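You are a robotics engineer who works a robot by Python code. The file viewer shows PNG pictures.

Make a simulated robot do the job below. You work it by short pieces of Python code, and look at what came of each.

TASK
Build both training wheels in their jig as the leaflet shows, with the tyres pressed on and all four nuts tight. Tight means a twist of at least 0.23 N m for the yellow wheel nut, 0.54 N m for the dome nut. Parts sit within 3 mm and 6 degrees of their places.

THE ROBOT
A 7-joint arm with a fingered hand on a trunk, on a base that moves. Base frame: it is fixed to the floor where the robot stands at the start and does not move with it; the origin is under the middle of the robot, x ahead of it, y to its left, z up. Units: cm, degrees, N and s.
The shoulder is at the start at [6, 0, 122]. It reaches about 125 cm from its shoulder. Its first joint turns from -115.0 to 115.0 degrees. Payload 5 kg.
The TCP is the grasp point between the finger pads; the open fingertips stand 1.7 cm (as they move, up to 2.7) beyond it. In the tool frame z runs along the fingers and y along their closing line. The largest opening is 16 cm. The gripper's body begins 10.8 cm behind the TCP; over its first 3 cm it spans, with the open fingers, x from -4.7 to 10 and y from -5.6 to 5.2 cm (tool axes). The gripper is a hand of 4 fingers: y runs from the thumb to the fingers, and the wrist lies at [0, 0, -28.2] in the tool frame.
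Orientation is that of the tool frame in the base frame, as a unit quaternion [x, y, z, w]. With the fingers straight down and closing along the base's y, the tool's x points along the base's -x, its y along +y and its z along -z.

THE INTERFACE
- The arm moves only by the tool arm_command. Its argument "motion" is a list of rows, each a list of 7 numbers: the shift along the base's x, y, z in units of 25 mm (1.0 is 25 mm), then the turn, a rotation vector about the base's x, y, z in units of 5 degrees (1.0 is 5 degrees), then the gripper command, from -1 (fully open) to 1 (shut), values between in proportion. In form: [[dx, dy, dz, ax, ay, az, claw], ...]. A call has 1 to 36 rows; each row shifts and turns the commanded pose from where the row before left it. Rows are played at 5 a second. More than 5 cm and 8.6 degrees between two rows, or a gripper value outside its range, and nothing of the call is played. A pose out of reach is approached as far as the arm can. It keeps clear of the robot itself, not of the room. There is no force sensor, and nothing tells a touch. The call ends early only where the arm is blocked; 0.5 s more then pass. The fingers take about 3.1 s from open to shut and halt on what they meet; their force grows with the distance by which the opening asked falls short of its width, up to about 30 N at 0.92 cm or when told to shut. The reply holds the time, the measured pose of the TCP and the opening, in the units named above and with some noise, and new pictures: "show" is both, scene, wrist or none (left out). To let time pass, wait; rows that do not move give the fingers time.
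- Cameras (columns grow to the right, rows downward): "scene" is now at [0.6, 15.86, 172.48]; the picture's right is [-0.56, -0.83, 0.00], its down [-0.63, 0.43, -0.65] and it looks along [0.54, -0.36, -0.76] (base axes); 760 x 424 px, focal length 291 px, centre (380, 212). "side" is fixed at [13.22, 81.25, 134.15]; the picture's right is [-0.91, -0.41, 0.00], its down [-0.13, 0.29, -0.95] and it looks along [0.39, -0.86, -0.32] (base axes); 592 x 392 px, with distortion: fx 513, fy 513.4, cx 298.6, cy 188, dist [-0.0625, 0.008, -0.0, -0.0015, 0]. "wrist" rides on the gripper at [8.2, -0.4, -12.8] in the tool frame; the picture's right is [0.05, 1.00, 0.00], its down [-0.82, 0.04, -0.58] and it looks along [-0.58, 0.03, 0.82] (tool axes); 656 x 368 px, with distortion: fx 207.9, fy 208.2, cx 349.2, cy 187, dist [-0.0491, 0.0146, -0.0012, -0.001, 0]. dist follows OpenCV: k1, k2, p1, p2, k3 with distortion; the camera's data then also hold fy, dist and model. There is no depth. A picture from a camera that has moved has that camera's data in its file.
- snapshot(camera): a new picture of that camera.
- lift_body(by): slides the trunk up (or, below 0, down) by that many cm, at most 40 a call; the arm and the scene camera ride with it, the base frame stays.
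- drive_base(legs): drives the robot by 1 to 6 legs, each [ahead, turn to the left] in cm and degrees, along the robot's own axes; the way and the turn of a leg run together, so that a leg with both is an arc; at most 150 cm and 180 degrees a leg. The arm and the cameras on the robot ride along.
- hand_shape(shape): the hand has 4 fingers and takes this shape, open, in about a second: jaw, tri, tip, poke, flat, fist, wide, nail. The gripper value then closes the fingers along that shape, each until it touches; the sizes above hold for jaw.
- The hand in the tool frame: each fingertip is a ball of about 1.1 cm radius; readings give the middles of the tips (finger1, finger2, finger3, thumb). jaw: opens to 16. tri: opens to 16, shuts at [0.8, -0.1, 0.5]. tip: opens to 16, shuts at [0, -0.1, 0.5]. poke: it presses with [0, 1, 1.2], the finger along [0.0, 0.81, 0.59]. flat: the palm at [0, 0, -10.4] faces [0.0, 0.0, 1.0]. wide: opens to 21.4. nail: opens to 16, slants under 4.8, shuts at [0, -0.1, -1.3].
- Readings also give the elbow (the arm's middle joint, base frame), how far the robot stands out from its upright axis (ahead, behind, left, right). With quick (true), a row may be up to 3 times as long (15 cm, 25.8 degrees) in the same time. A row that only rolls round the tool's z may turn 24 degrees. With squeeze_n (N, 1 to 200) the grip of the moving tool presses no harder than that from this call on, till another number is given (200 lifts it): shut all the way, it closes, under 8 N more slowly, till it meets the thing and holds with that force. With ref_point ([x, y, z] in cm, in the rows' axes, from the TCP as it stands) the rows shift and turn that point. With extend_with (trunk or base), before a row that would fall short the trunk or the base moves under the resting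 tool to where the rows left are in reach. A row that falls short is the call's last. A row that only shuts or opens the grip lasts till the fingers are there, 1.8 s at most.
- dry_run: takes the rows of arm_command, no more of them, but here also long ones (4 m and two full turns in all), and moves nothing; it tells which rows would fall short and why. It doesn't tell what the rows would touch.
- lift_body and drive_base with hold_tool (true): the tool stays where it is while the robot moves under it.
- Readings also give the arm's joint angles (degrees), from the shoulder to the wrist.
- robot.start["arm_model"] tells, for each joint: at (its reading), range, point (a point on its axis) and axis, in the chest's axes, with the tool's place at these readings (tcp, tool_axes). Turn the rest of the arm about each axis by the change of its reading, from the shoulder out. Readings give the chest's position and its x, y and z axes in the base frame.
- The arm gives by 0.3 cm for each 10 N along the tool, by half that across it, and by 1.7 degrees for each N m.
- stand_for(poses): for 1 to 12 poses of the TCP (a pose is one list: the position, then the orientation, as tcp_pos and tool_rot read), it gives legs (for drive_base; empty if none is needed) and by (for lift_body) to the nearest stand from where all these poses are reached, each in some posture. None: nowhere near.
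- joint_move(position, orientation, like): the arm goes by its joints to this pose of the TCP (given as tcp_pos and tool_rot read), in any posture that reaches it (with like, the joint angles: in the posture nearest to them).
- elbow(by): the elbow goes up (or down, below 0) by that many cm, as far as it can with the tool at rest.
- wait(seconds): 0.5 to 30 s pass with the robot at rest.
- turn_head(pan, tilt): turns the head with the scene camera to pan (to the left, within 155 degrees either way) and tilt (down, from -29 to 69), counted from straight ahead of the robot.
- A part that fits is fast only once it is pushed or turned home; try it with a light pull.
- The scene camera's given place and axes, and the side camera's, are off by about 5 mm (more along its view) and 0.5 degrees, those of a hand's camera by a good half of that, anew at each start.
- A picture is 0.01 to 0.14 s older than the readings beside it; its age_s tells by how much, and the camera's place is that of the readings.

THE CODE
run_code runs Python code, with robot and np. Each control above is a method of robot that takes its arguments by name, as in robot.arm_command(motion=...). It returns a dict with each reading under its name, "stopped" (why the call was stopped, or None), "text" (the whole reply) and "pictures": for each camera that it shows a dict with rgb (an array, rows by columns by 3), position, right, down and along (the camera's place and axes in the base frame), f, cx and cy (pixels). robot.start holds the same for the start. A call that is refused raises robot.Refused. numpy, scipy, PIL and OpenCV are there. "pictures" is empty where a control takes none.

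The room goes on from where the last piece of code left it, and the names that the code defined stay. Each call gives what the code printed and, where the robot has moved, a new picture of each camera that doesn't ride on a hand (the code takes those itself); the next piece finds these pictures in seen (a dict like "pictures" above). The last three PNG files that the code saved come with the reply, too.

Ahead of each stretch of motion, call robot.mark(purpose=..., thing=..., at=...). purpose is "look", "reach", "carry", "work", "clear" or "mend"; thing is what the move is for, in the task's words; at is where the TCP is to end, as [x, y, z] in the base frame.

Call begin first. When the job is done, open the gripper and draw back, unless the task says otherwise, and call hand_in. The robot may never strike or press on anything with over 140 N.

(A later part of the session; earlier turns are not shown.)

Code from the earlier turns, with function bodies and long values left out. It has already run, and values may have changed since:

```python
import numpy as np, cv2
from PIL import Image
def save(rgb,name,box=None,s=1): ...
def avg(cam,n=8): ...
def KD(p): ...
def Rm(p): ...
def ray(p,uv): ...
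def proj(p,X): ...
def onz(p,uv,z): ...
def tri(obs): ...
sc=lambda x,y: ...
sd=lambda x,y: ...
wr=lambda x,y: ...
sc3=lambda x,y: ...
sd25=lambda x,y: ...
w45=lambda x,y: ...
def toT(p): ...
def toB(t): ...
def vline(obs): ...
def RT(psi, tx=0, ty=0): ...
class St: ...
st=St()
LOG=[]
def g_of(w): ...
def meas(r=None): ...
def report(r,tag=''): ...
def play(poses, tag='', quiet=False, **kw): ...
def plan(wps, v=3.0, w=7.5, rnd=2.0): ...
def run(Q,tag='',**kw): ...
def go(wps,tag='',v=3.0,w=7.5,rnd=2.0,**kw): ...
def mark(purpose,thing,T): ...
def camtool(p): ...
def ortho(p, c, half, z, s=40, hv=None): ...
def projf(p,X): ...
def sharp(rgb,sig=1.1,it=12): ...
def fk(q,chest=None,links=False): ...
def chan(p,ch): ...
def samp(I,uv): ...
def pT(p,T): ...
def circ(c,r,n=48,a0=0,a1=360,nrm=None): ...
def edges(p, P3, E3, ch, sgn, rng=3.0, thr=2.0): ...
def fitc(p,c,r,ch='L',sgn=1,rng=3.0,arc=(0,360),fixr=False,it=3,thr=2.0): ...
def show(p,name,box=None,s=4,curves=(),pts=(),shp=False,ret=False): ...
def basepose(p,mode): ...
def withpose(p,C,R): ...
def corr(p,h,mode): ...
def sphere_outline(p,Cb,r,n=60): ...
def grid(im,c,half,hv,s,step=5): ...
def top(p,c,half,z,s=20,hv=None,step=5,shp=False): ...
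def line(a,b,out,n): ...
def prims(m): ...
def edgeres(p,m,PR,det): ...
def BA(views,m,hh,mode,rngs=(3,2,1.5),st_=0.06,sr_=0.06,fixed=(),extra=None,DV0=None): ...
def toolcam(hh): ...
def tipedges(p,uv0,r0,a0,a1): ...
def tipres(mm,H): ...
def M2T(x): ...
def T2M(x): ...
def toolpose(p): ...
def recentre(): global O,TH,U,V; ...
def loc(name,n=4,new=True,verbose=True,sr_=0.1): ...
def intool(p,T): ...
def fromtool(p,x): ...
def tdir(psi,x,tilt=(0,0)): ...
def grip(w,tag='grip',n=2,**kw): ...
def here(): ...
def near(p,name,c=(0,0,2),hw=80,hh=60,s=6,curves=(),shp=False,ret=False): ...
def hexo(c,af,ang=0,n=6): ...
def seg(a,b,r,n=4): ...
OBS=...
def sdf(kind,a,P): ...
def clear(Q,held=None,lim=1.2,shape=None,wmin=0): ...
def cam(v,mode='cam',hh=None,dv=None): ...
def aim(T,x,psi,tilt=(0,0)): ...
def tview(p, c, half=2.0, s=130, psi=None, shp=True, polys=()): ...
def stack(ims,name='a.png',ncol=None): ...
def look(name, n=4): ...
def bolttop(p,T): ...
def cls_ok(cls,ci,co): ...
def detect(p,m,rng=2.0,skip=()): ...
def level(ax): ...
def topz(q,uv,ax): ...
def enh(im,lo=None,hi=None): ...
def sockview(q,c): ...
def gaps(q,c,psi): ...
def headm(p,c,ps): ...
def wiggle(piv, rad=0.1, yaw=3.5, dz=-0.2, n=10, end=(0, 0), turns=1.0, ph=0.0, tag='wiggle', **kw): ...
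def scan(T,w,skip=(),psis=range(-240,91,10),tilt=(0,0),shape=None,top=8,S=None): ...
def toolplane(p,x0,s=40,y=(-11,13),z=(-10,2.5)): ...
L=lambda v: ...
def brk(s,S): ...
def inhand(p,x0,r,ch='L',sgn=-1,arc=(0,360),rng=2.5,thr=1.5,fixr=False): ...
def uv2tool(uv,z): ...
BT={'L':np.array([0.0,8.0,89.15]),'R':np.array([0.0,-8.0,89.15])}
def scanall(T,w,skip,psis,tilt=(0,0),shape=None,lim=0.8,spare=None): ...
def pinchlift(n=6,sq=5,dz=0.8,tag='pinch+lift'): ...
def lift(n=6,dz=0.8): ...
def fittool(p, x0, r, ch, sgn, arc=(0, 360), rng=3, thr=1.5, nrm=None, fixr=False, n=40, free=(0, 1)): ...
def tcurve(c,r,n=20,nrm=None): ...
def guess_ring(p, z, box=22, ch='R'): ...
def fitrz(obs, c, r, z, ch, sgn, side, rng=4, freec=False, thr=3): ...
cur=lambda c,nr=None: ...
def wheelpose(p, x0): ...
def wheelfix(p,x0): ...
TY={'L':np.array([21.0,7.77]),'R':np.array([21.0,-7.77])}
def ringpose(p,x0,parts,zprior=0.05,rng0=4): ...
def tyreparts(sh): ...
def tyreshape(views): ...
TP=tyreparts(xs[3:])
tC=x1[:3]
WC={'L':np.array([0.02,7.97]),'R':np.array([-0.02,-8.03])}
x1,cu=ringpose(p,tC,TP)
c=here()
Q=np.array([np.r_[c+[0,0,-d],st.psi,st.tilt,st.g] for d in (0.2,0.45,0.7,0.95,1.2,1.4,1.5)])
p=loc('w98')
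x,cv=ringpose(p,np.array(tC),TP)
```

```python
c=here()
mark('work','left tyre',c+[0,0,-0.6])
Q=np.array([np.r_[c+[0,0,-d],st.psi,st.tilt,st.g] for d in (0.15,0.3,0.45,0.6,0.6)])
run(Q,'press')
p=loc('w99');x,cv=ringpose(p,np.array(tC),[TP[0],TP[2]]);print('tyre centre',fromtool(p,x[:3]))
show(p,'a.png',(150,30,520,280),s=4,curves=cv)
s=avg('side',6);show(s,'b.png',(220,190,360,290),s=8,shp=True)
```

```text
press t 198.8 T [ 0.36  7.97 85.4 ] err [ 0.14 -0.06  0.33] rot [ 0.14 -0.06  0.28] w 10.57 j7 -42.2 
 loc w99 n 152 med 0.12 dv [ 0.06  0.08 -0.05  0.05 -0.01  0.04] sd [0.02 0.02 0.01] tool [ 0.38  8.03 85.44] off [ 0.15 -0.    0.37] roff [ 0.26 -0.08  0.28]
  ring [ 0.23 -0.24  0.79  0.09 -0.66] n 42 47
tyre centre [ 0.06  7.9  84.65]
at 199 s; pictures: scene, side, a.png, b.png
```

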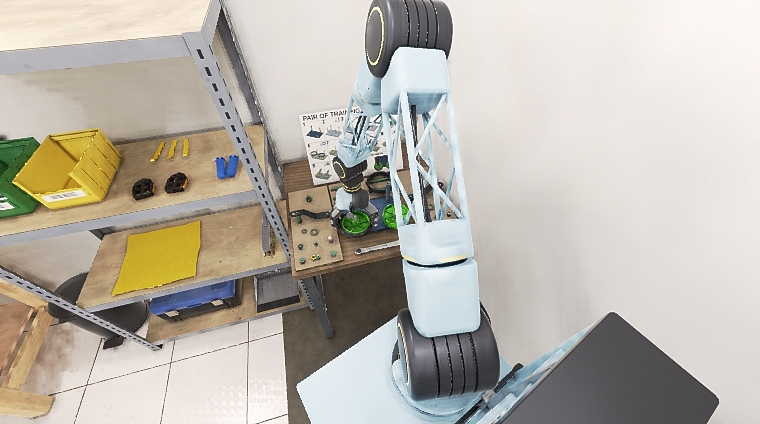

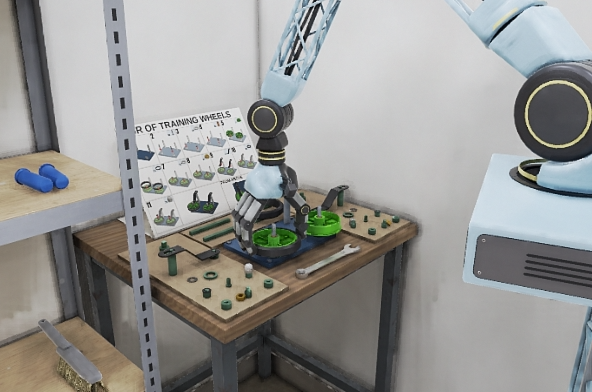

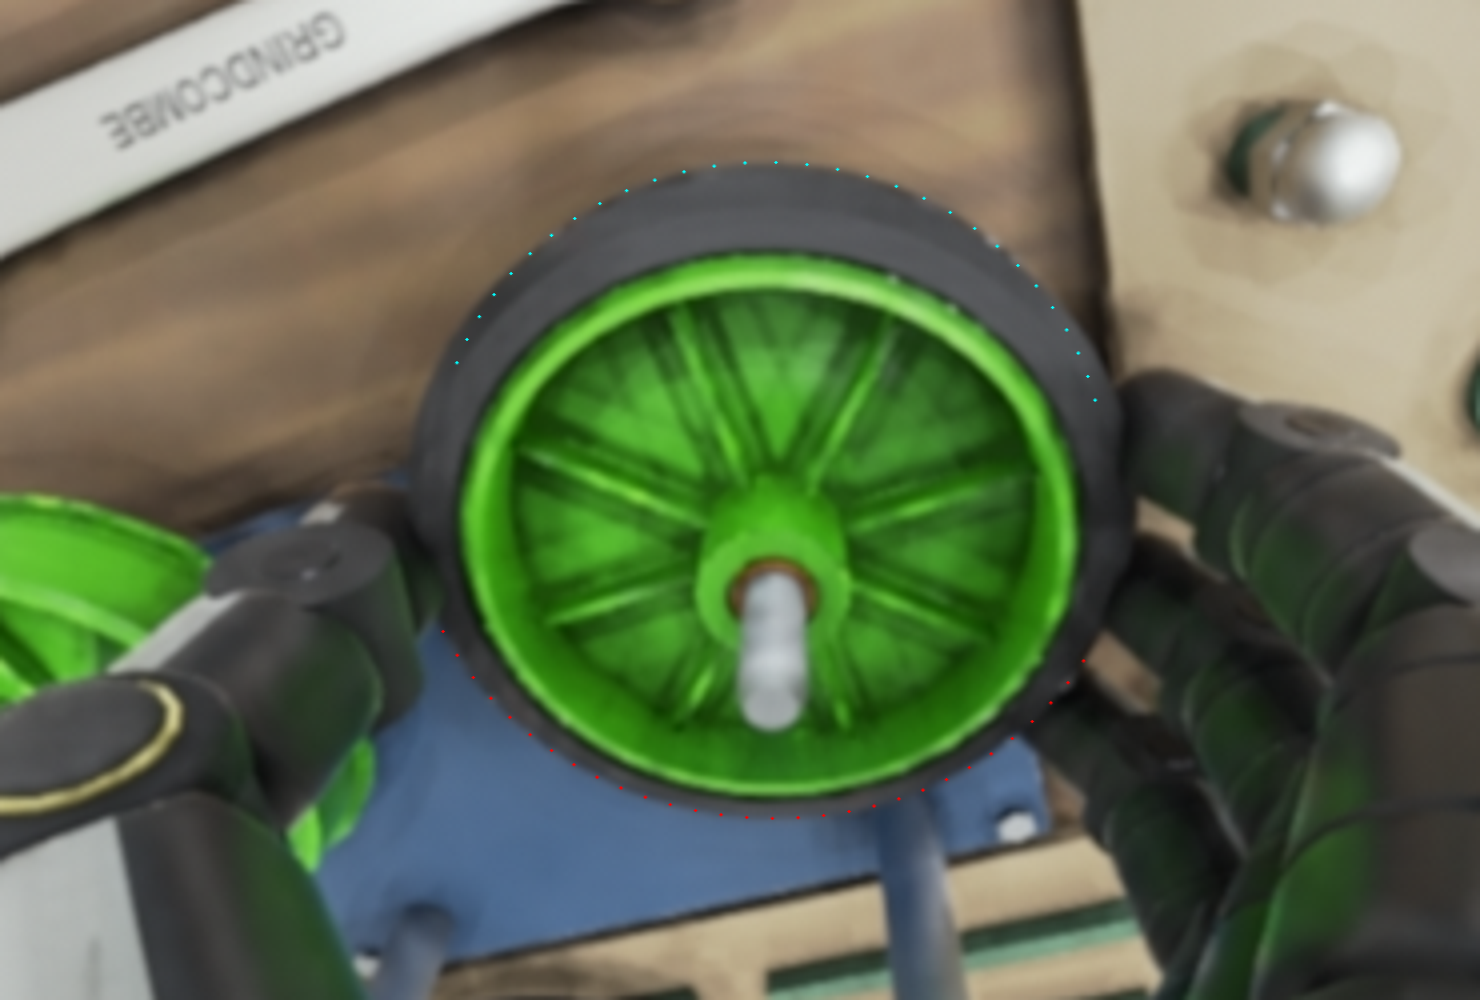

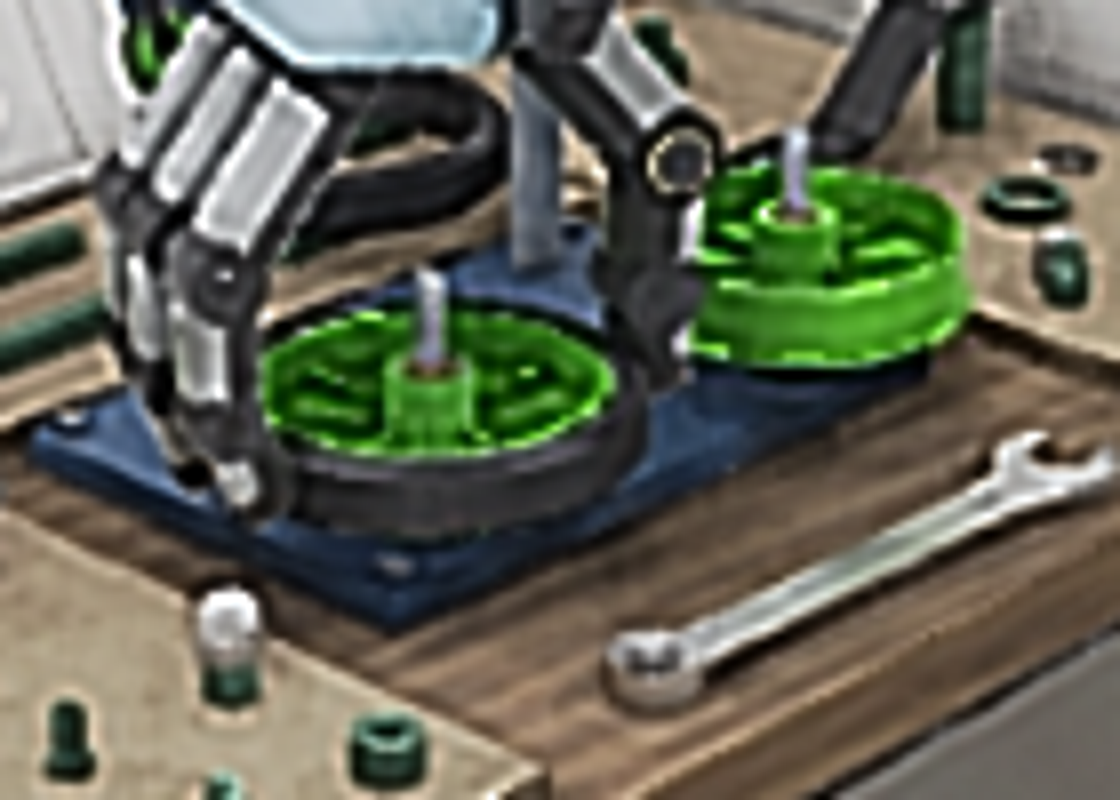

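```python
for l in LOG[-8:]: print(l[0],l[4]['width'],l[4]['fingertips'])
print(st.last['text'])
stack([near(L('w98'),'',(0,0,0.5),hw=150,hh=70,s=5,ret=True),near(L('w99'),'',(0,0,0.5),hw=150,hh=70,s=5,ret=True)],'a.png',1)
```

```text
reach 13.91 [[2.96, 8.0, 0.57], [0.01, 8.03, 0.59], [-3.05, 8.16, 0.57], [0.04, -8.28, 0.36]]
down 13.91 [[2.96, 8.0, 0.57], [0.01, 8.03, 0.59], [-3.05, 8.16, 0.57], [0.04, -8.28, 0.36]]
grip 11.38 [[3.05, 6.32, 0.57], [-0.05, 7.01, 0.71], [-2.94, 6.26, 0.57], [-0.01, -7.48, 0.36]]
lift 10.97 [[2.97, 6.33, 0.58], [0.02, 6.93, 0.59], [-2.94, 6.13, 0.61], [-0.01, -7.38, 0.43]]
carry 11.0 [[2.97, 6.33, 0.58], [0.02, 6.93, 0.59], [-2.94, 6.13, 0.61], [-0.01, -7.38, 0.43]]
lower 11.0 [[2.97, 6.33, 0.58], [0.02, 6.93, 0.59], [-2.94, 6.13, 0.61], [-0.01, -7.38, 0.43]]
press 11.0 [[2.97, 6.33, 0.58], [0.02, 6.93, 0.59], [-2.94, 6.13, 0.61], [-0.01, -7.38, 0.43]]
press 10.57 [[2.98, 6.08, 0.63], [0.0, 6.75, 0.67], [-2.96, 6.0, 0.59], [0.01, -7.06, 0.46]]
t: 198.8
tcp_pos: [62.36, -14.57, 85.4]
tool_rot: [0.344, 0.939, 0.002, -0.005]
width: 10.57
shape: jaw
fingertips: [[2.98, 6.08, 0.63], [0.0, 6.75, 0.67], [-2.96, 6.0, 0.59], [0.01, -7.06, 0.46]]
joint angles: [26.5, 45.0, 14.6, 114.8, -25.3, 23.8, -42.2]
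elbow: [40.77, -16.02, 154.26]
joints allow a turn about the tool's z of: [290.0, -160.0]
trunk travel left (down, up): [-57.5, 41.5]
robot x, y, heading: [0.01, 0.05, 0.0]
stands out: [71.5, 31.0, 35.0, 35.0]
chest position: [-0.15, -0.02, 122.05]
chest axes: [[1.0, 0.0002, 0.0006], [-0.0002, 1.0, -0.0002], [-0.0006, 0.0002, 1.0]]
head pan, tilt: [-34.1, 49.6]
at 199 s; pictures: a.png
```

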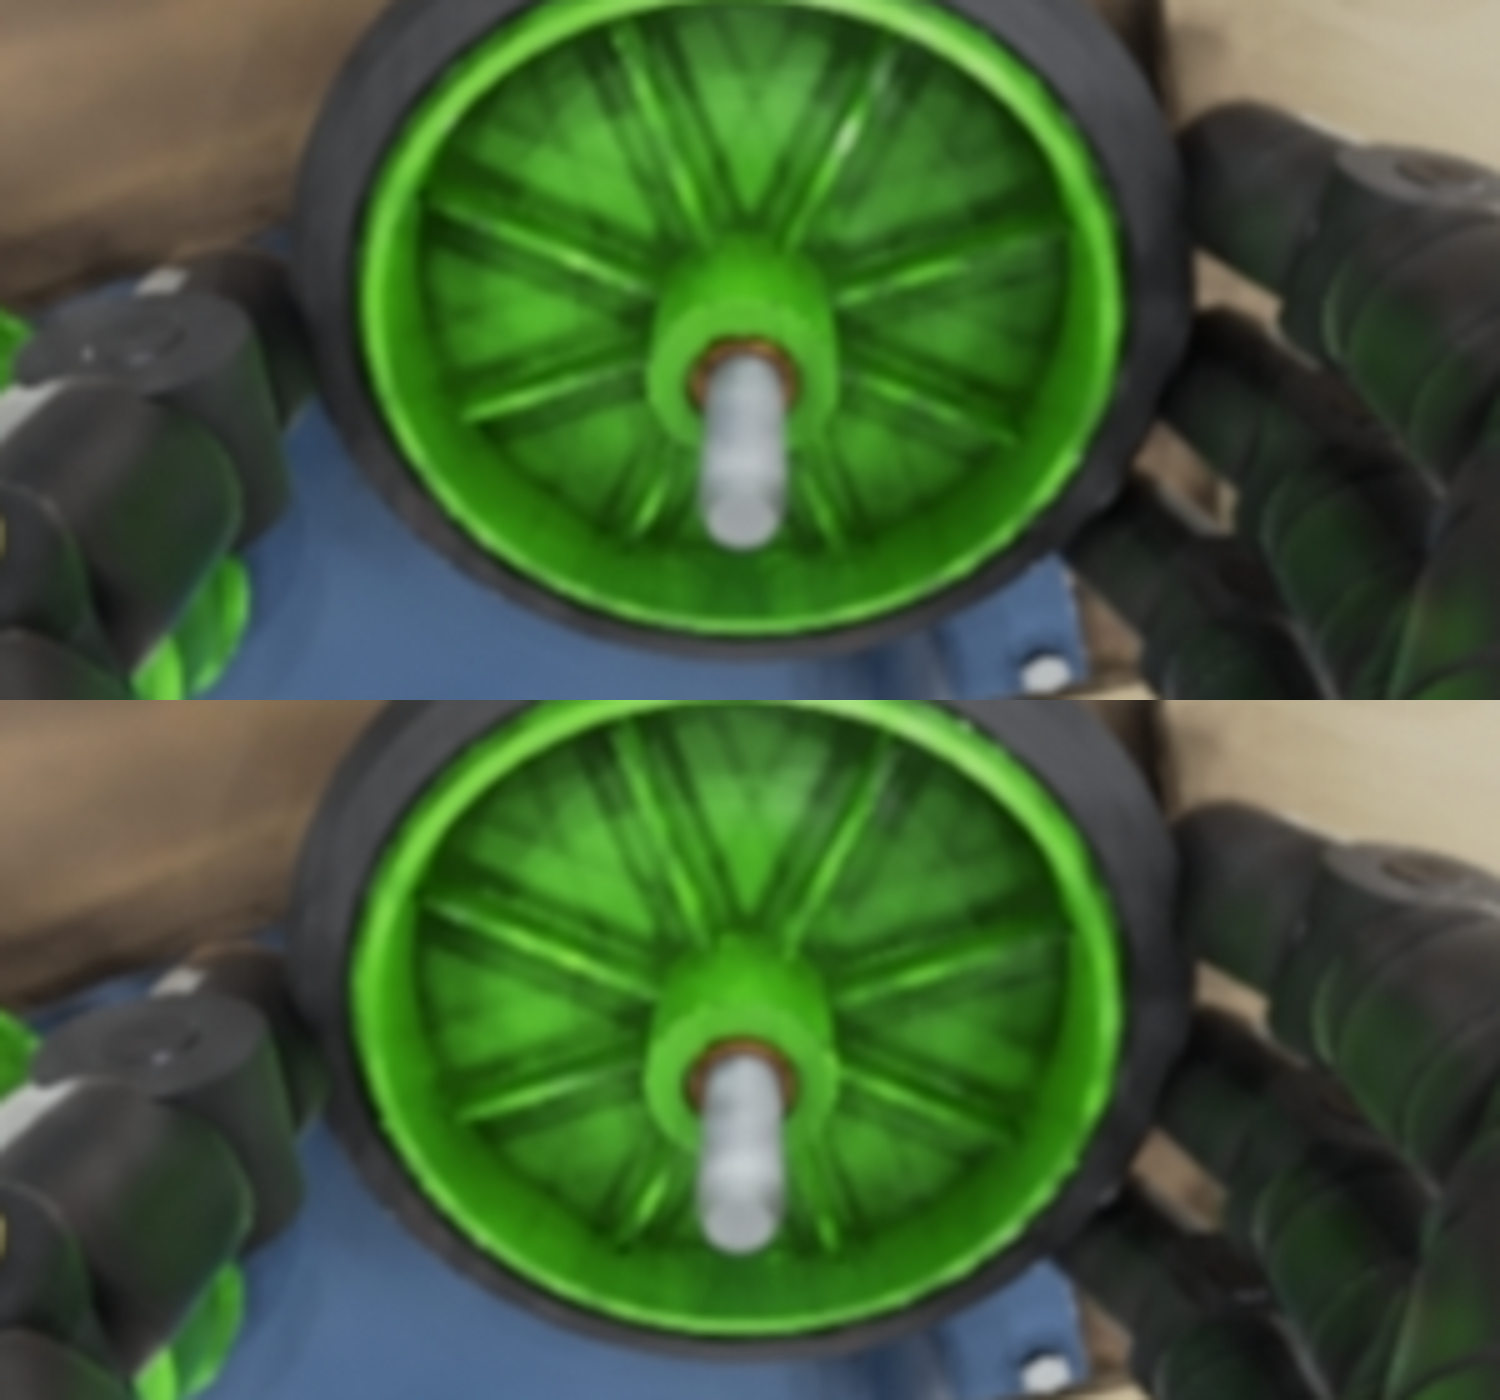

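```python
c=here()
mark('work','left tyre',c+[0,0,-0.6])
Q=np.array([np.r_[c+[0,0,-d],st.psi,st.tilt,st.g] for d in (0.2,0.4,0.6,0.6)])
r=run(Q,'press');print(r['fingertips'])
p=loc('w100');x,cv=ringpose(p,np.array(tC),[TP[0],TP[2]],zprior=0.5);print('tyre centre',fromtool(p,x[:3]))
stack([near(L('w99'),'',(0,0,0.5),hw=150,hh=80,s=5,ret=True),near(L('w100'),'',(0,0,0.5),hw=150,hh=80,s=5,ret=True)],'a.png',1)
s=avg('side',6);show(s,'b.png',(220,190,360,290),s=8,shp=True)
```

```text
press t 199.7 T [ 0.41  8.19 85.28] err [0.18 0.15 0.81] rot [ 0.14 -0.06  0.38] w 10.49 j7 -42.2 
[[2.98, 6.08, 0.63], [-0.01, 6.66, 0.54], [-2.96, 6.0, 0.59], [0.01, -7.06, 0.46]]
 loc w100 n 151 med 0.13 dv [-0.02 -0.03 -0.01 -0.03  0.05 -0.  ] sd [0.02 0.02 0.01] tool [ 0.39  8.02 85.35] off [ 0.16 -0.01  0.88] roff [ 0.26 -0.16  0.32]
  ring [ 0.24 -0.22  0.68  0.39 -0.11] n 39 45
tyre centre [ 0.08  7.91 84.68]
at 200 s; pictures: scene, side, a.png, b.png
```

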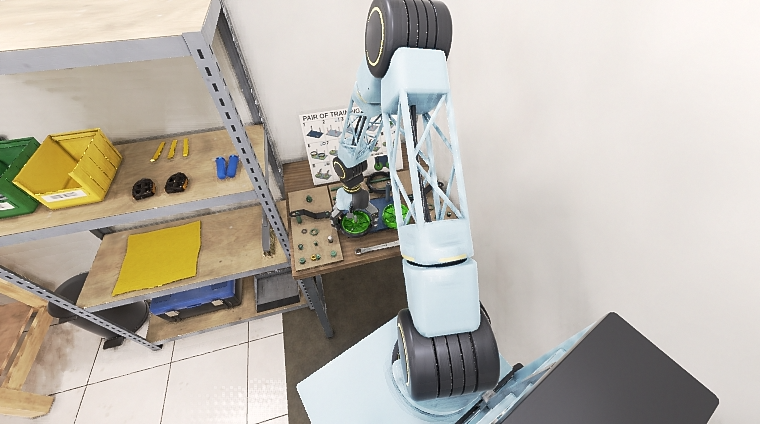

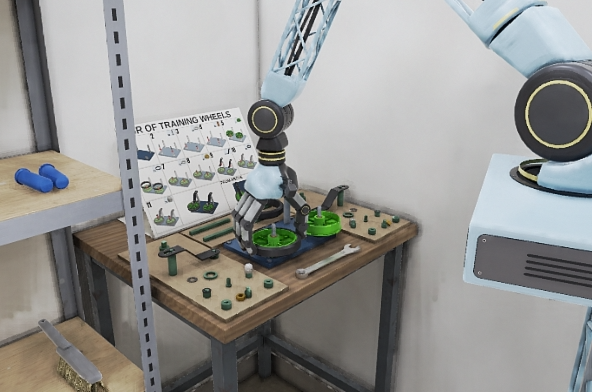

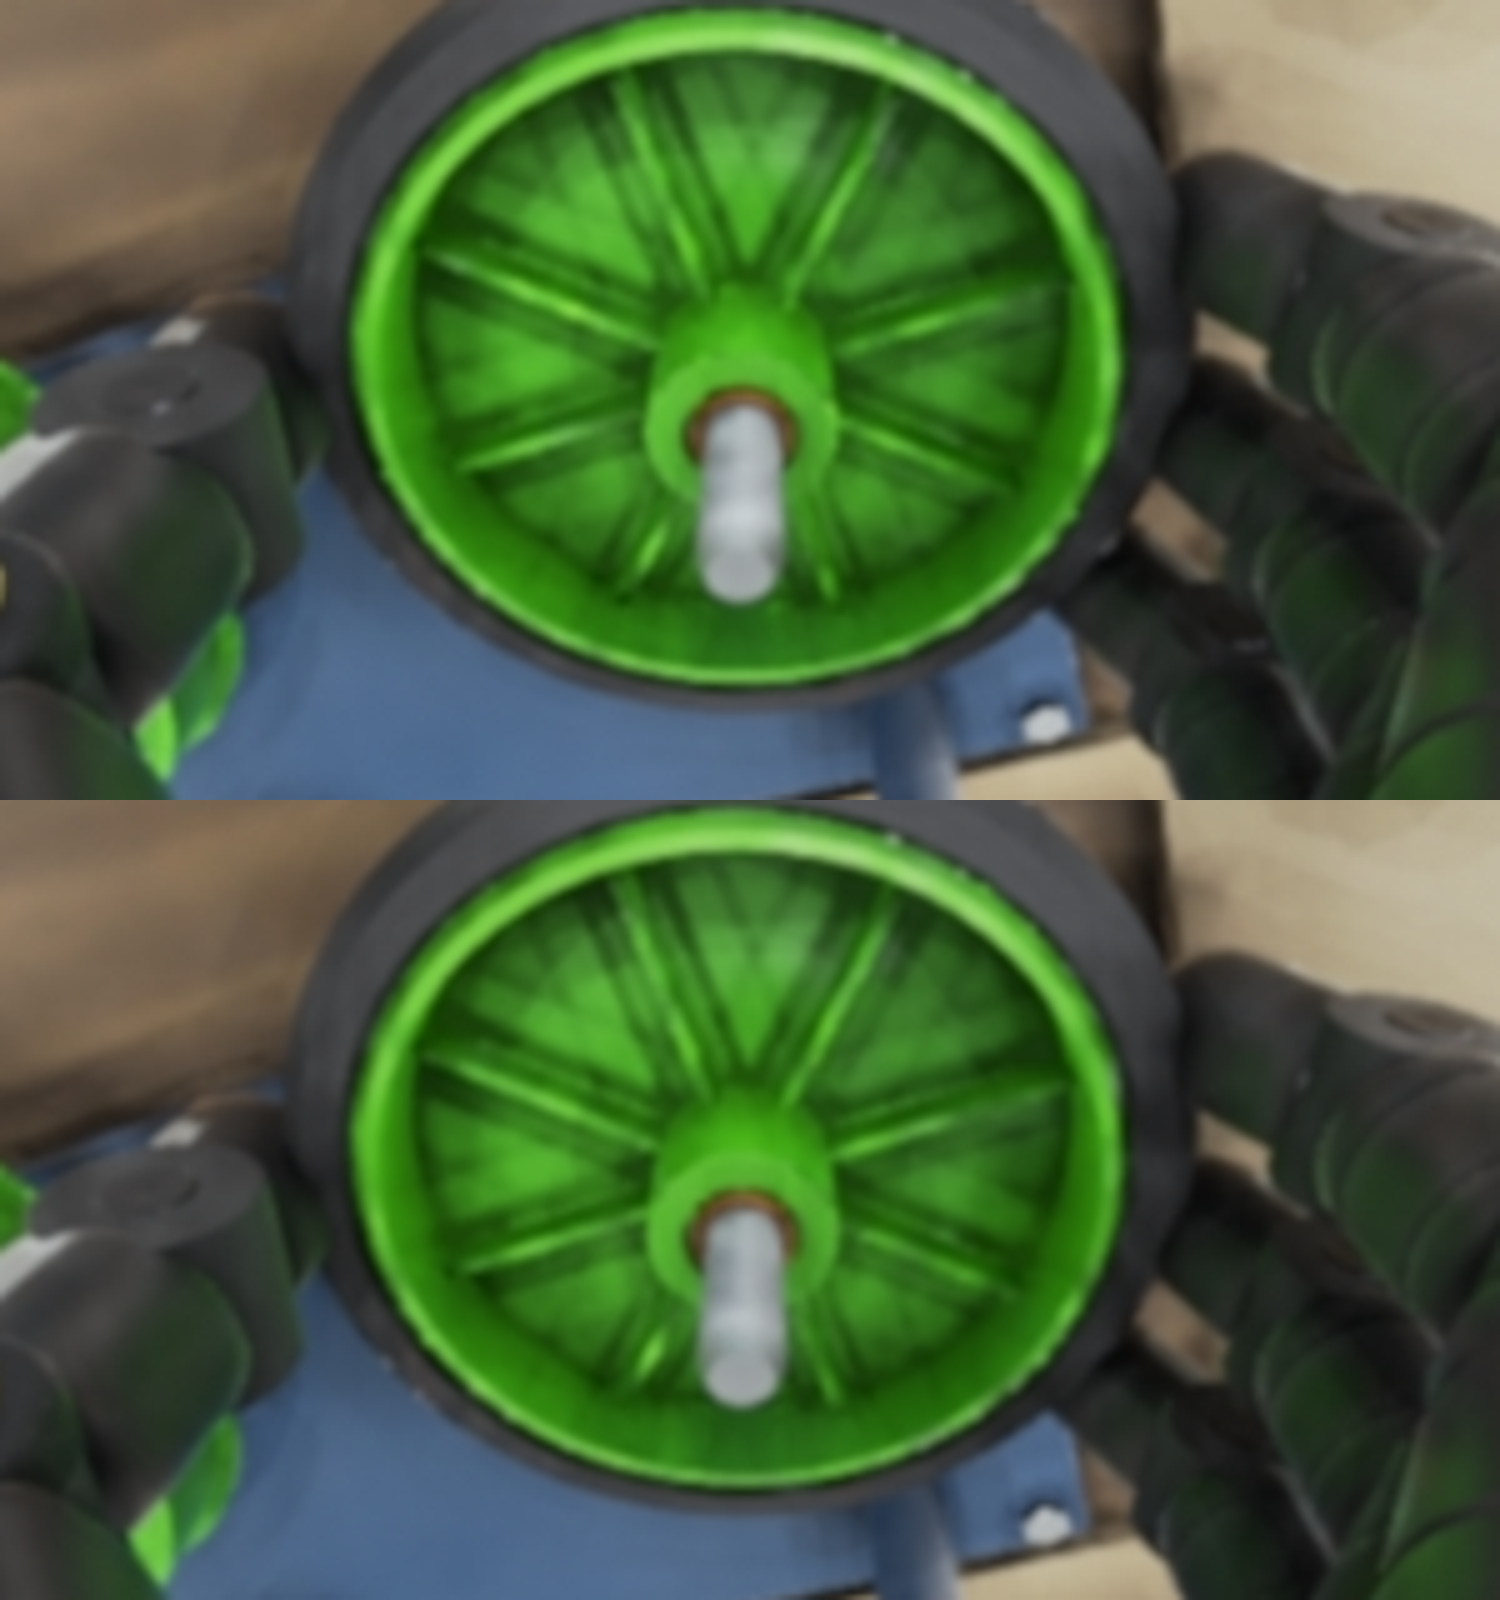

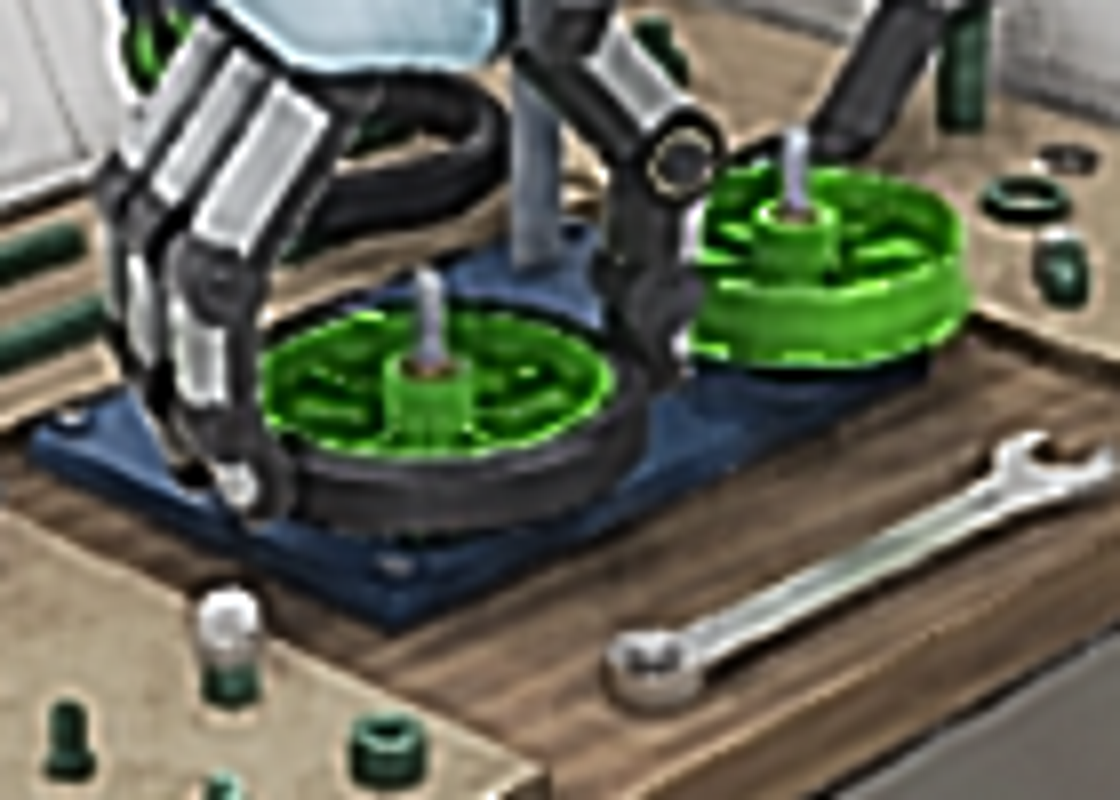

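```python
c=here()
mark('work','left tyre',c+[0,0,1.5])
Q=np.array([np.r_[c+[0,0,d],st.psi,st.tilt,st.g] for d in (0.4,0.8,1.15,1.5)])
r=run(Q,'pull');print(r['fingertips'])
p=loc('w101');x,cv=ringpose(p,np.array(tC),[TP[0],TP[2]],zprior=0.5);print('tyre centre',fromtool(p,x[:3]))
stack([near(L('w100'),'',(0,0,0.5),hw=150,hh=80,s=5,ret=True),near(L('w101'),'',(0,0,0.5),hw=150,hh=80,s=5,ret=True)],'a.png',1)
s=avg('side',6);show(s,'b.png',(220,190,360,290),s=8,shp=True)
```

```text
pull t 200.9 T [ 0.36  8.01 85.96] err [ 0.14 -0.02 -0.01] rot [0.25 0.05 0.28] w 10.49 j7 -42.5 
[[2.98, 6.08, 0.63], [0.1, 6.7, 0.72], [-2.96, 6.0, 0.59], [0.01, -7.06, 0.46]]
 loc w101 n 154 med 0.10 dv [ 0.02  0.05 -0.01  0.04  0.03  0.07] sd [0.02 0.02 0.01] tool [ 0.33  7.96 85.93] off [ 0.1  -0.08 -0.04] roff [ 0.32 -0.05  0.24]
  ring [ 0.23 -0.2   0.78  0.26 -0.63] n 40 47
tyre centre [ 0.03  7.86 85.15]
at 201 s; pictures: scene, side, a.png, b.png
```

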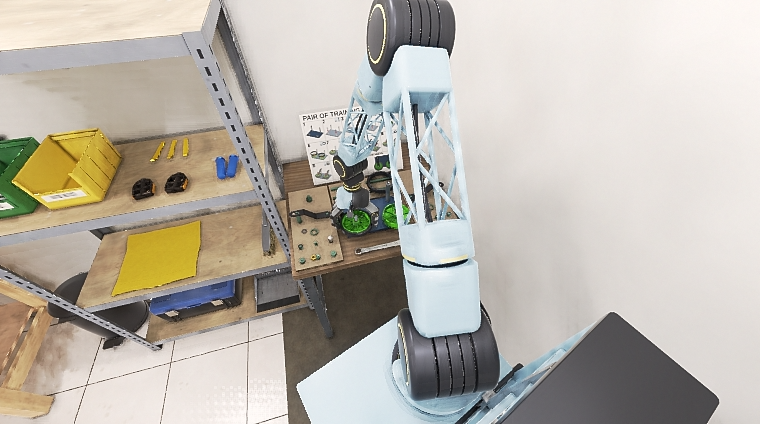

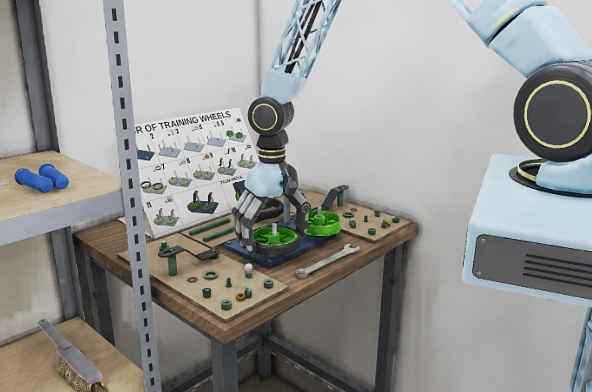

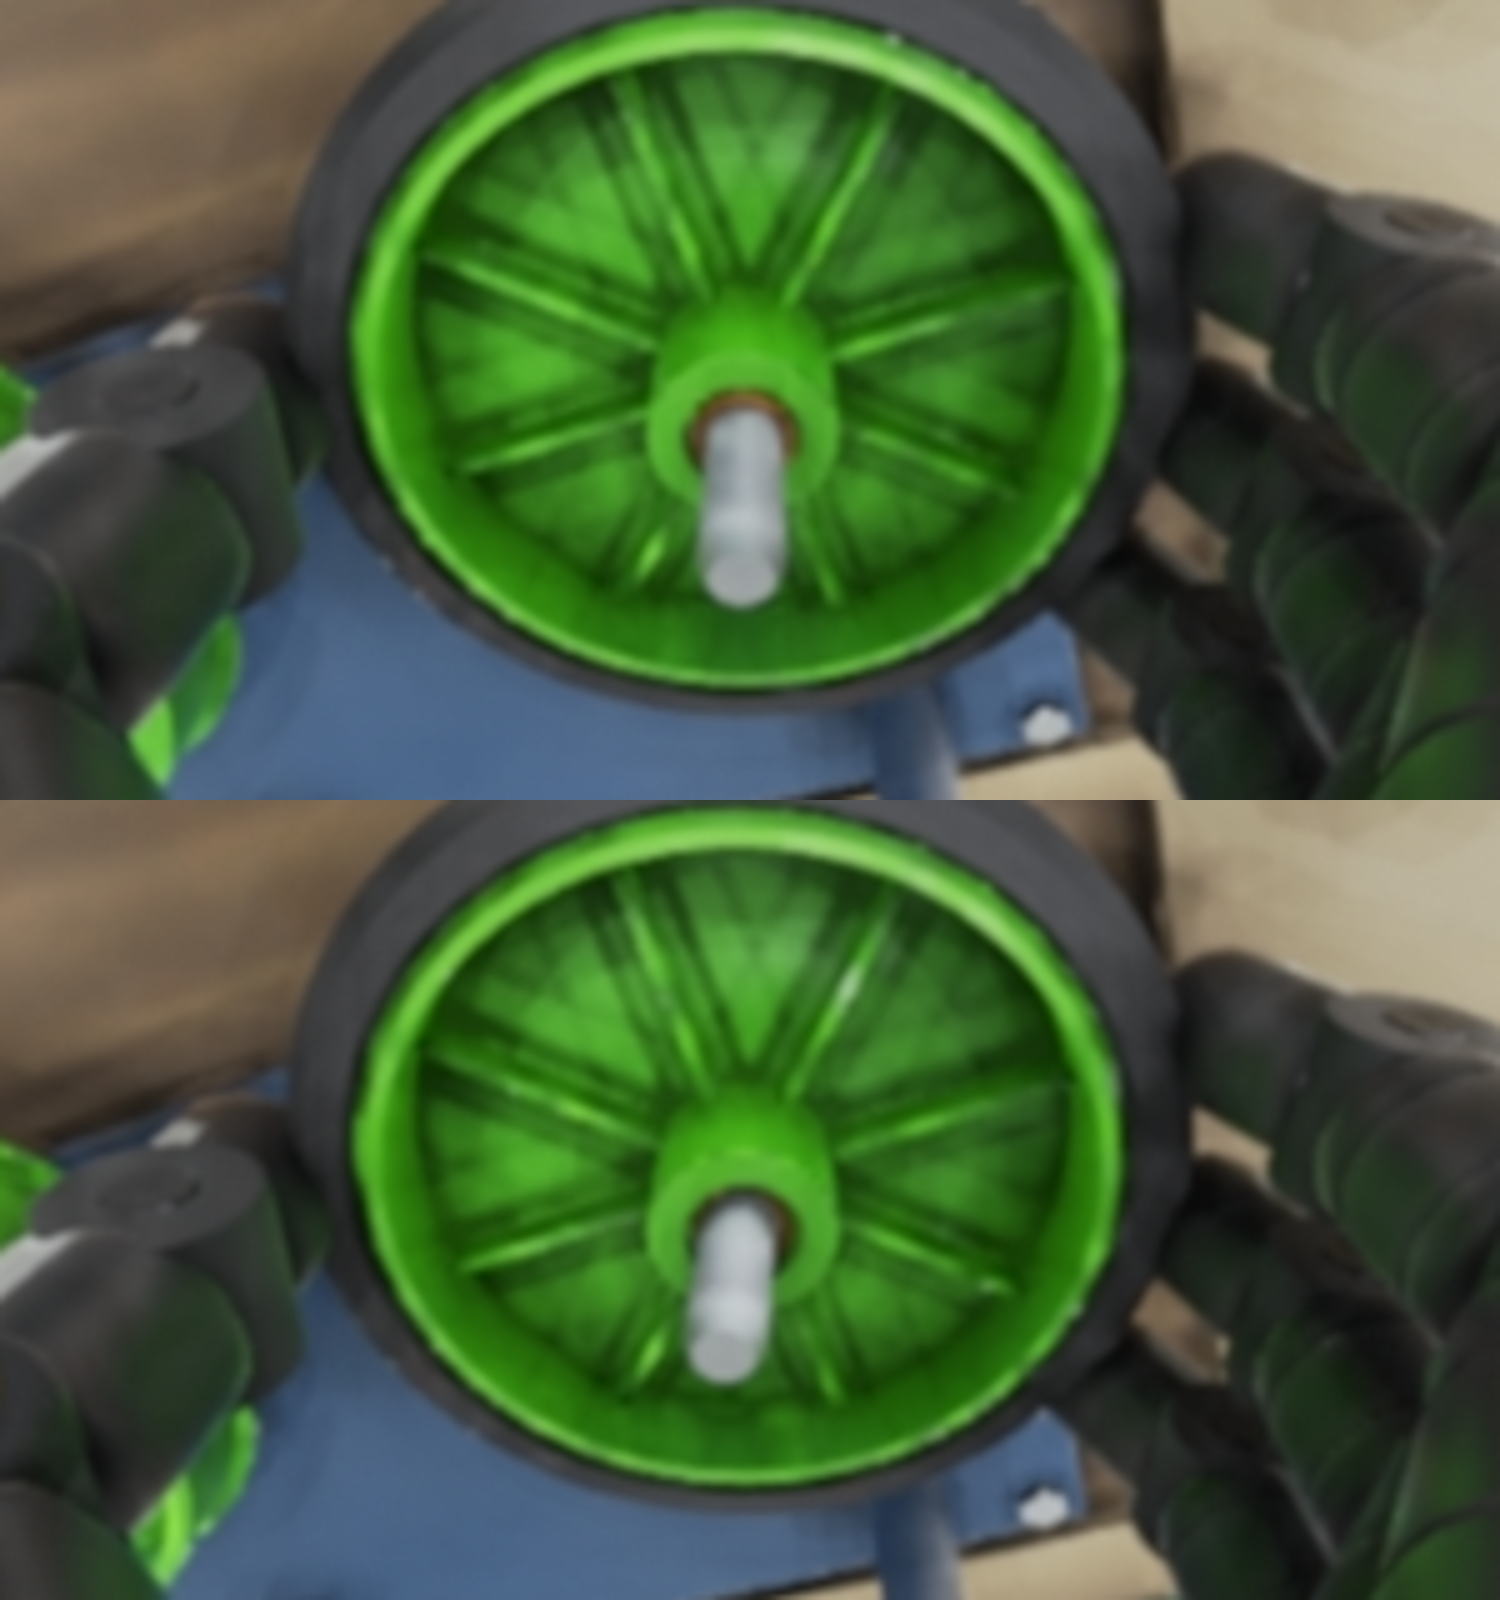

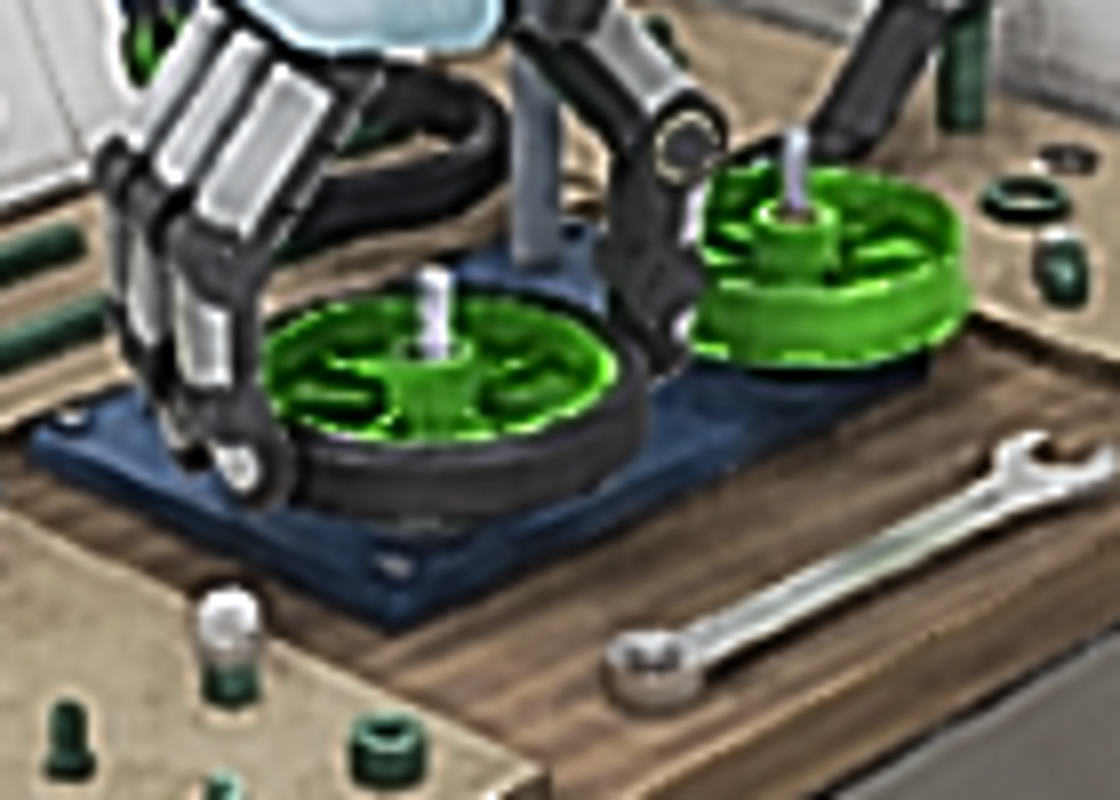

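```python
c=here()
mark('work','left tyre',c+[-0.03,0.12,-0.65])
Q=np.array([np.r_[c+d,st.psi,st.tilt,st.g] for d in ([-0.03,0.12,-0.2],[-0.03,0.12,-0.45],[-0.03,0.12,-0.65])])
r=run(Q,'set');print(r['fingertips'])
p=loc('w102');x,cv=ringpose(p,np.array(tC),[TP[0],TP[2]],zprior=0.5);print('tyre centre',fromtool(p,x[:3]))
stack([near(L('w100'),'',(0,0,0.5),hw=150,hh=80,s=5,ret=True),near(L('w102'),'',(0,0,0.5),hw=150,hh=80,s=5,ret=True)],'a.png',1)
print(TY,WC)
```

```text
set t 201.7 T [ 0.07  8.17 85.41] err [-0.13  0.01  0.09] rot [ 0.14 -0.06  0.28] w 10.49 j7 -42.1 
[[2.98, 6.08, 0.63], [0.1, 6.7, 0.72], [-2.96, 6.0, 0.59], [0.01, -7.06, 0.46]]
 loc w102 n 154 med 0.11 dv [-0.05 -0.03 -0.13 -0.04  0.09  0.03] sd [0.02 0.02 0.01] tool [ 0.28  8.15 85.45] off [ 0.09 -0.01  0.13] roff [ 0.28 -0.09  0.26]
  ring [ 0.22 -0.21  0.76  0.28 -0.84] n 39 45
tyre centre [-0.01  8.04 84.7 ]
{'L': array([21.  ,  7.77]), 'R': array([21.  , -7.77])} {'L': array([0.02, 7.97]), 'R': array([-0.02, -8.03])}
at 202 s; pictures: scene, side, a.png
```

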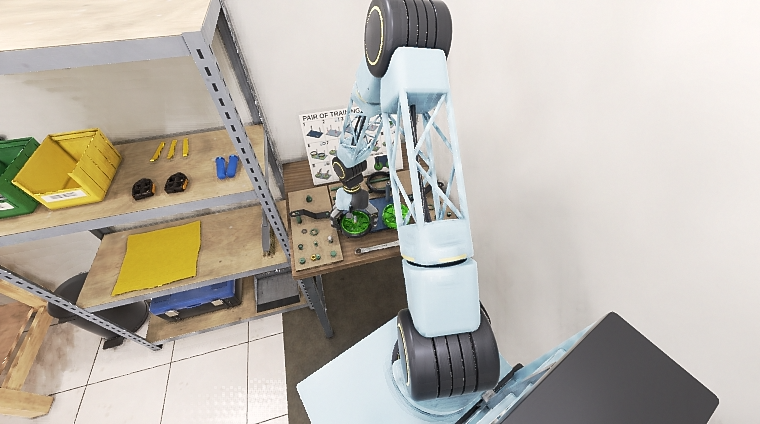

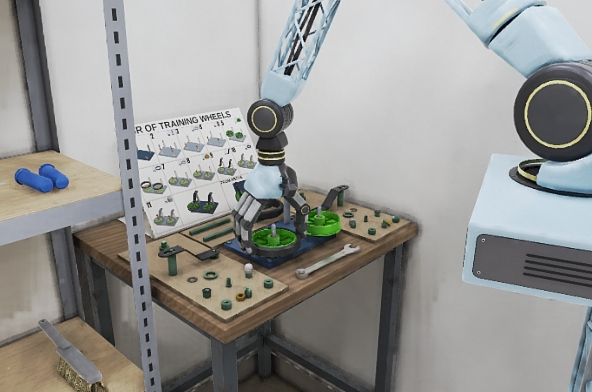

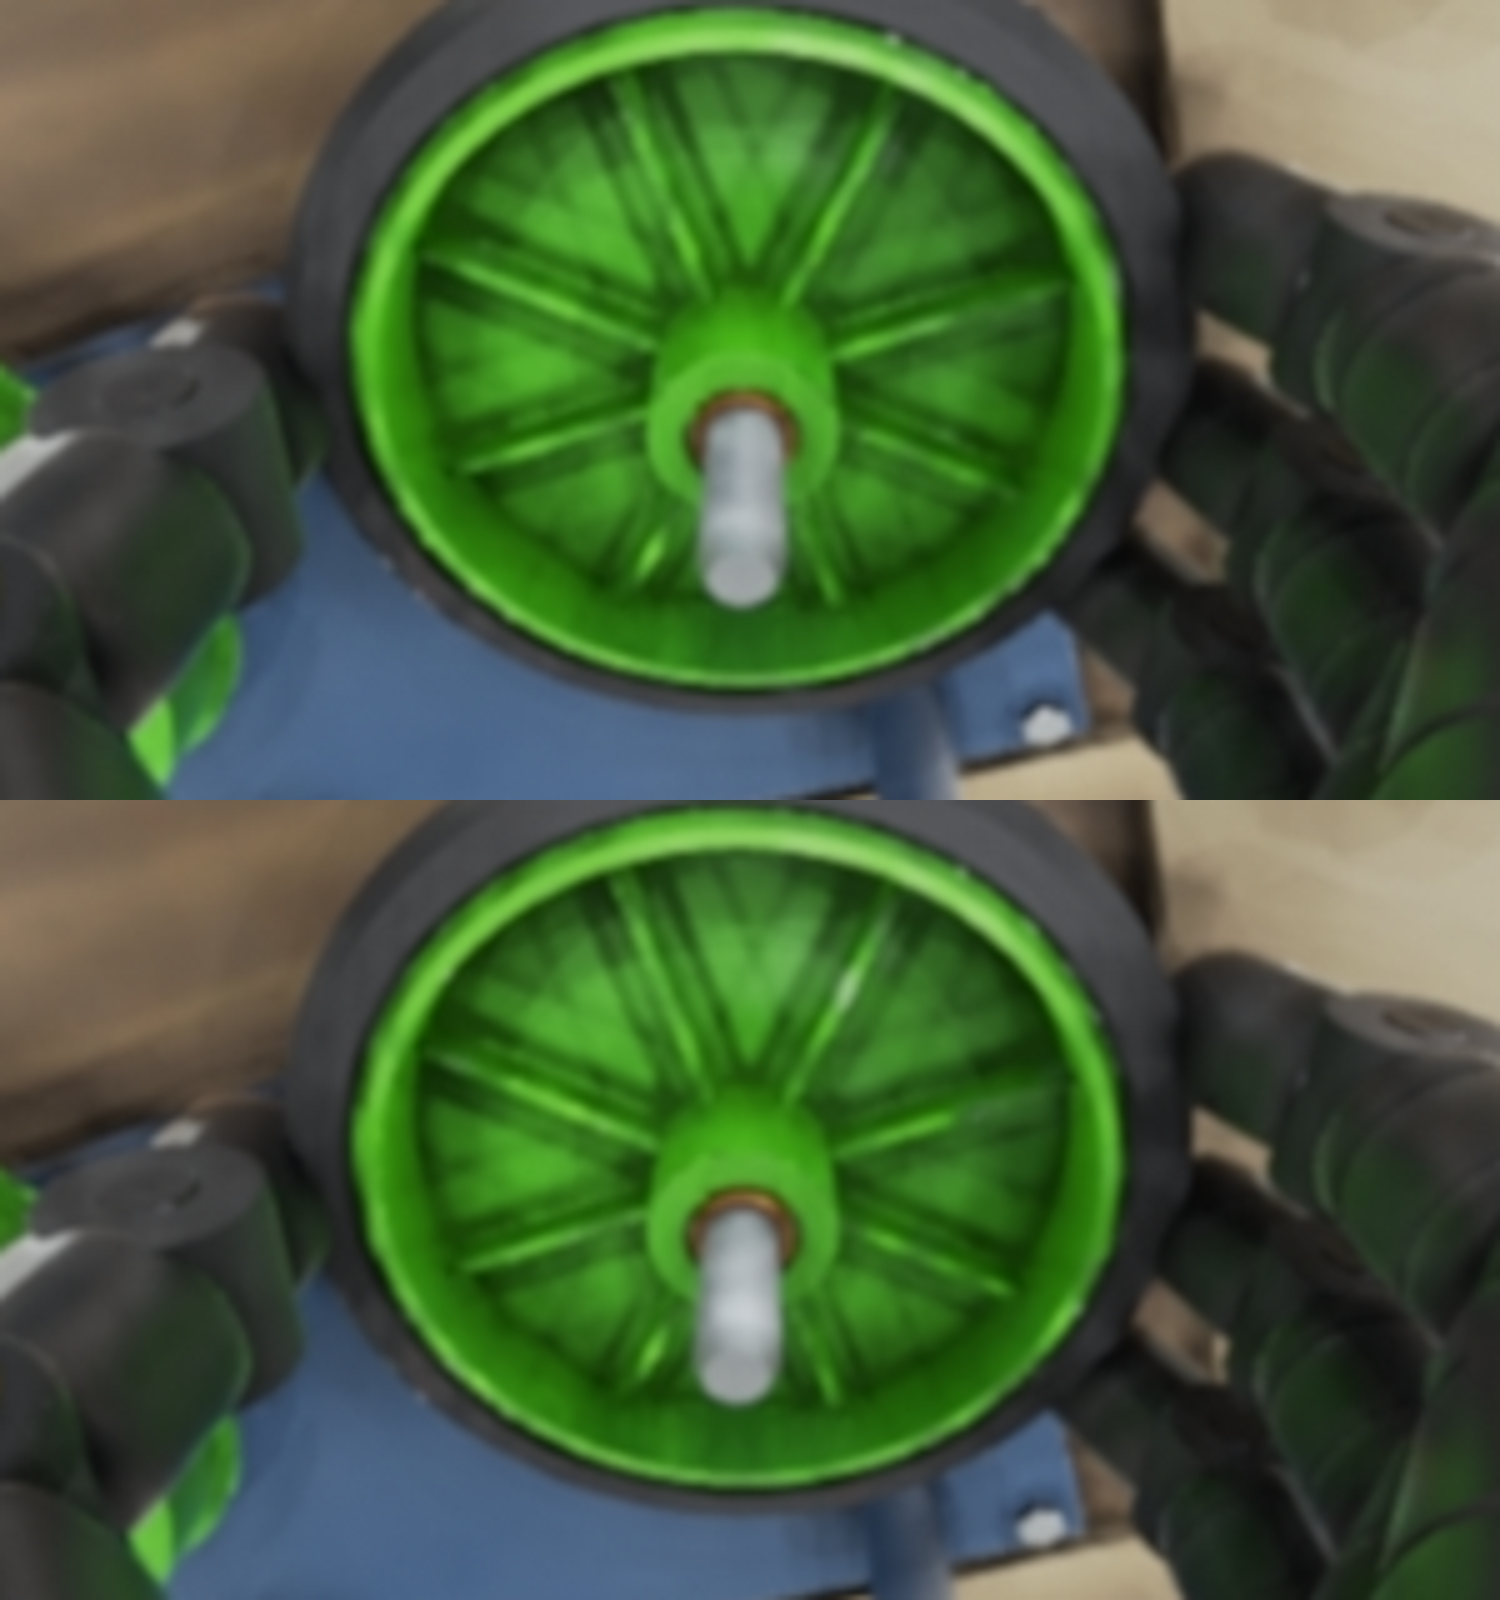

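```python
OBS['whlL']=('cyl',[0,8,6.3,85.85])
st.off=np.array([0.09,-0.01,-0.08])
c=here()
tgt=aim([21.05,-7.78,83.45],[0,-0.2,0.5],0)
wps=[(c+[0,0,9.8],-18,14,None),(np.r_[tgt[:2],95.0],0,14,(0,0)),(tgt+[0,0,4.5],0,14,(0,0))]
g0=st.g;st.g=g_of(13.6);Q=plan(wps);clear(Q,lim=2);st.g=g0
for ps in (0,-22,-35,-45,22,45):
    scanall(aim([0,-8,84.65],[0.23,-0.2,0.8],ps),13.6,('whlR','sockR','boltR'),[ps],lim=2.5)
```

```text
clear: {'whlL': (0.32, '0%', [0.0, -8.0, 0.0]), 'postL': (0.88, '50%', [0.0, 8.0, 1.0]), 'postR': (0.85, '54%', [0.0, -8.0, 0.0])}
0 [('jig', 2.4, [0, 8, 1]), ('whlL', 0.7, [0, 8, 0])]
-22 [('jig', 2.4, [0, 8, 1]), ('pegDR', 1.9, [0, -8, 0]), ('whlL', 0.2, [3, 8, 0])]
-35 [('jig', 2.4, [0, 8, 1]), ('whlL', 0.9, [3, 8, 0])]
-45 [('jig', 2.4, [0, 8, 1]), ('whlL', 1.8, [3, 8, 0])]
22 [('jig', 2.4, [-3, 8, 1]), ('whlL', 0.0, [-3, 8, 0])]
45 [('jig', 2.5, [-3, 8, 1]), ('whlL', 1.5, [-3, 8, 0])]
at 202 s; pictures: none, as the robot has not moved
```

```python
c=here()
mark('clear','left tyre',c+[0,0,10])
grip(13.8,n=2)
wps=[(c+[0,0,10.4],-18,14,None),(np.r_[tgt[:2],95.6],0,14,(0,0)),(tgt+[0,0,4.5],0,14,(0,0))]
Q=plan(wps);clear(Q,lim=2)
mark('reach','right tyre',tgt)
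run(Q,'reach')
p=loc('w103')
x,cv=ringpose(p,intool(p,[21.05,-7.78,83.15]),TP,zprior=0.05);print('tyre centre',fromtool(p,x[:3]))
show(p,'a.png',s=2.4,curves=cv)
```

```text
grip t 203.4 T [ 0.14  8.27 85.28] err [-0.06  0.12 -0.04] rot [0.25 0.05 0.28] w 13.91 j7 -42.1 
  tips [-0.02, 7.98, 0.59] [0.02, -8.21, 0.37]
  clear: {'whlL': (0.42, '0%', [0.0, -8.0, 0.0]), 'postL': (1.48, '50%', [0.0, 8.0, 1.0]), 'postR': (1.44, '54%', [0.0, -8.0, 0.0])}
reach t 207.1 T [21.07 -7.63 88.39] err [ 0.11 -0.06 -0.14] rot [ 0.23  0.04 -0.01] w 13.98 j7 -80.7 
 loc w103 n 146 med 0.17 dv [ 0.01 -0.05 -0.11 -0.02 -0.02  0.03] sd [0.03 0.02 0.01] tool [21.23 -7.64 88.47] off [ 0.27 -0.07 -0.06] roff [ 0.25 -0.03  0.05]
  ring [ 0.19 -0.21  5.33 -0.04  0.63] n 62 72
tyre centre [21.04 -7.83 83.15]
at 207 s; pictures: scene, side, a.png
```

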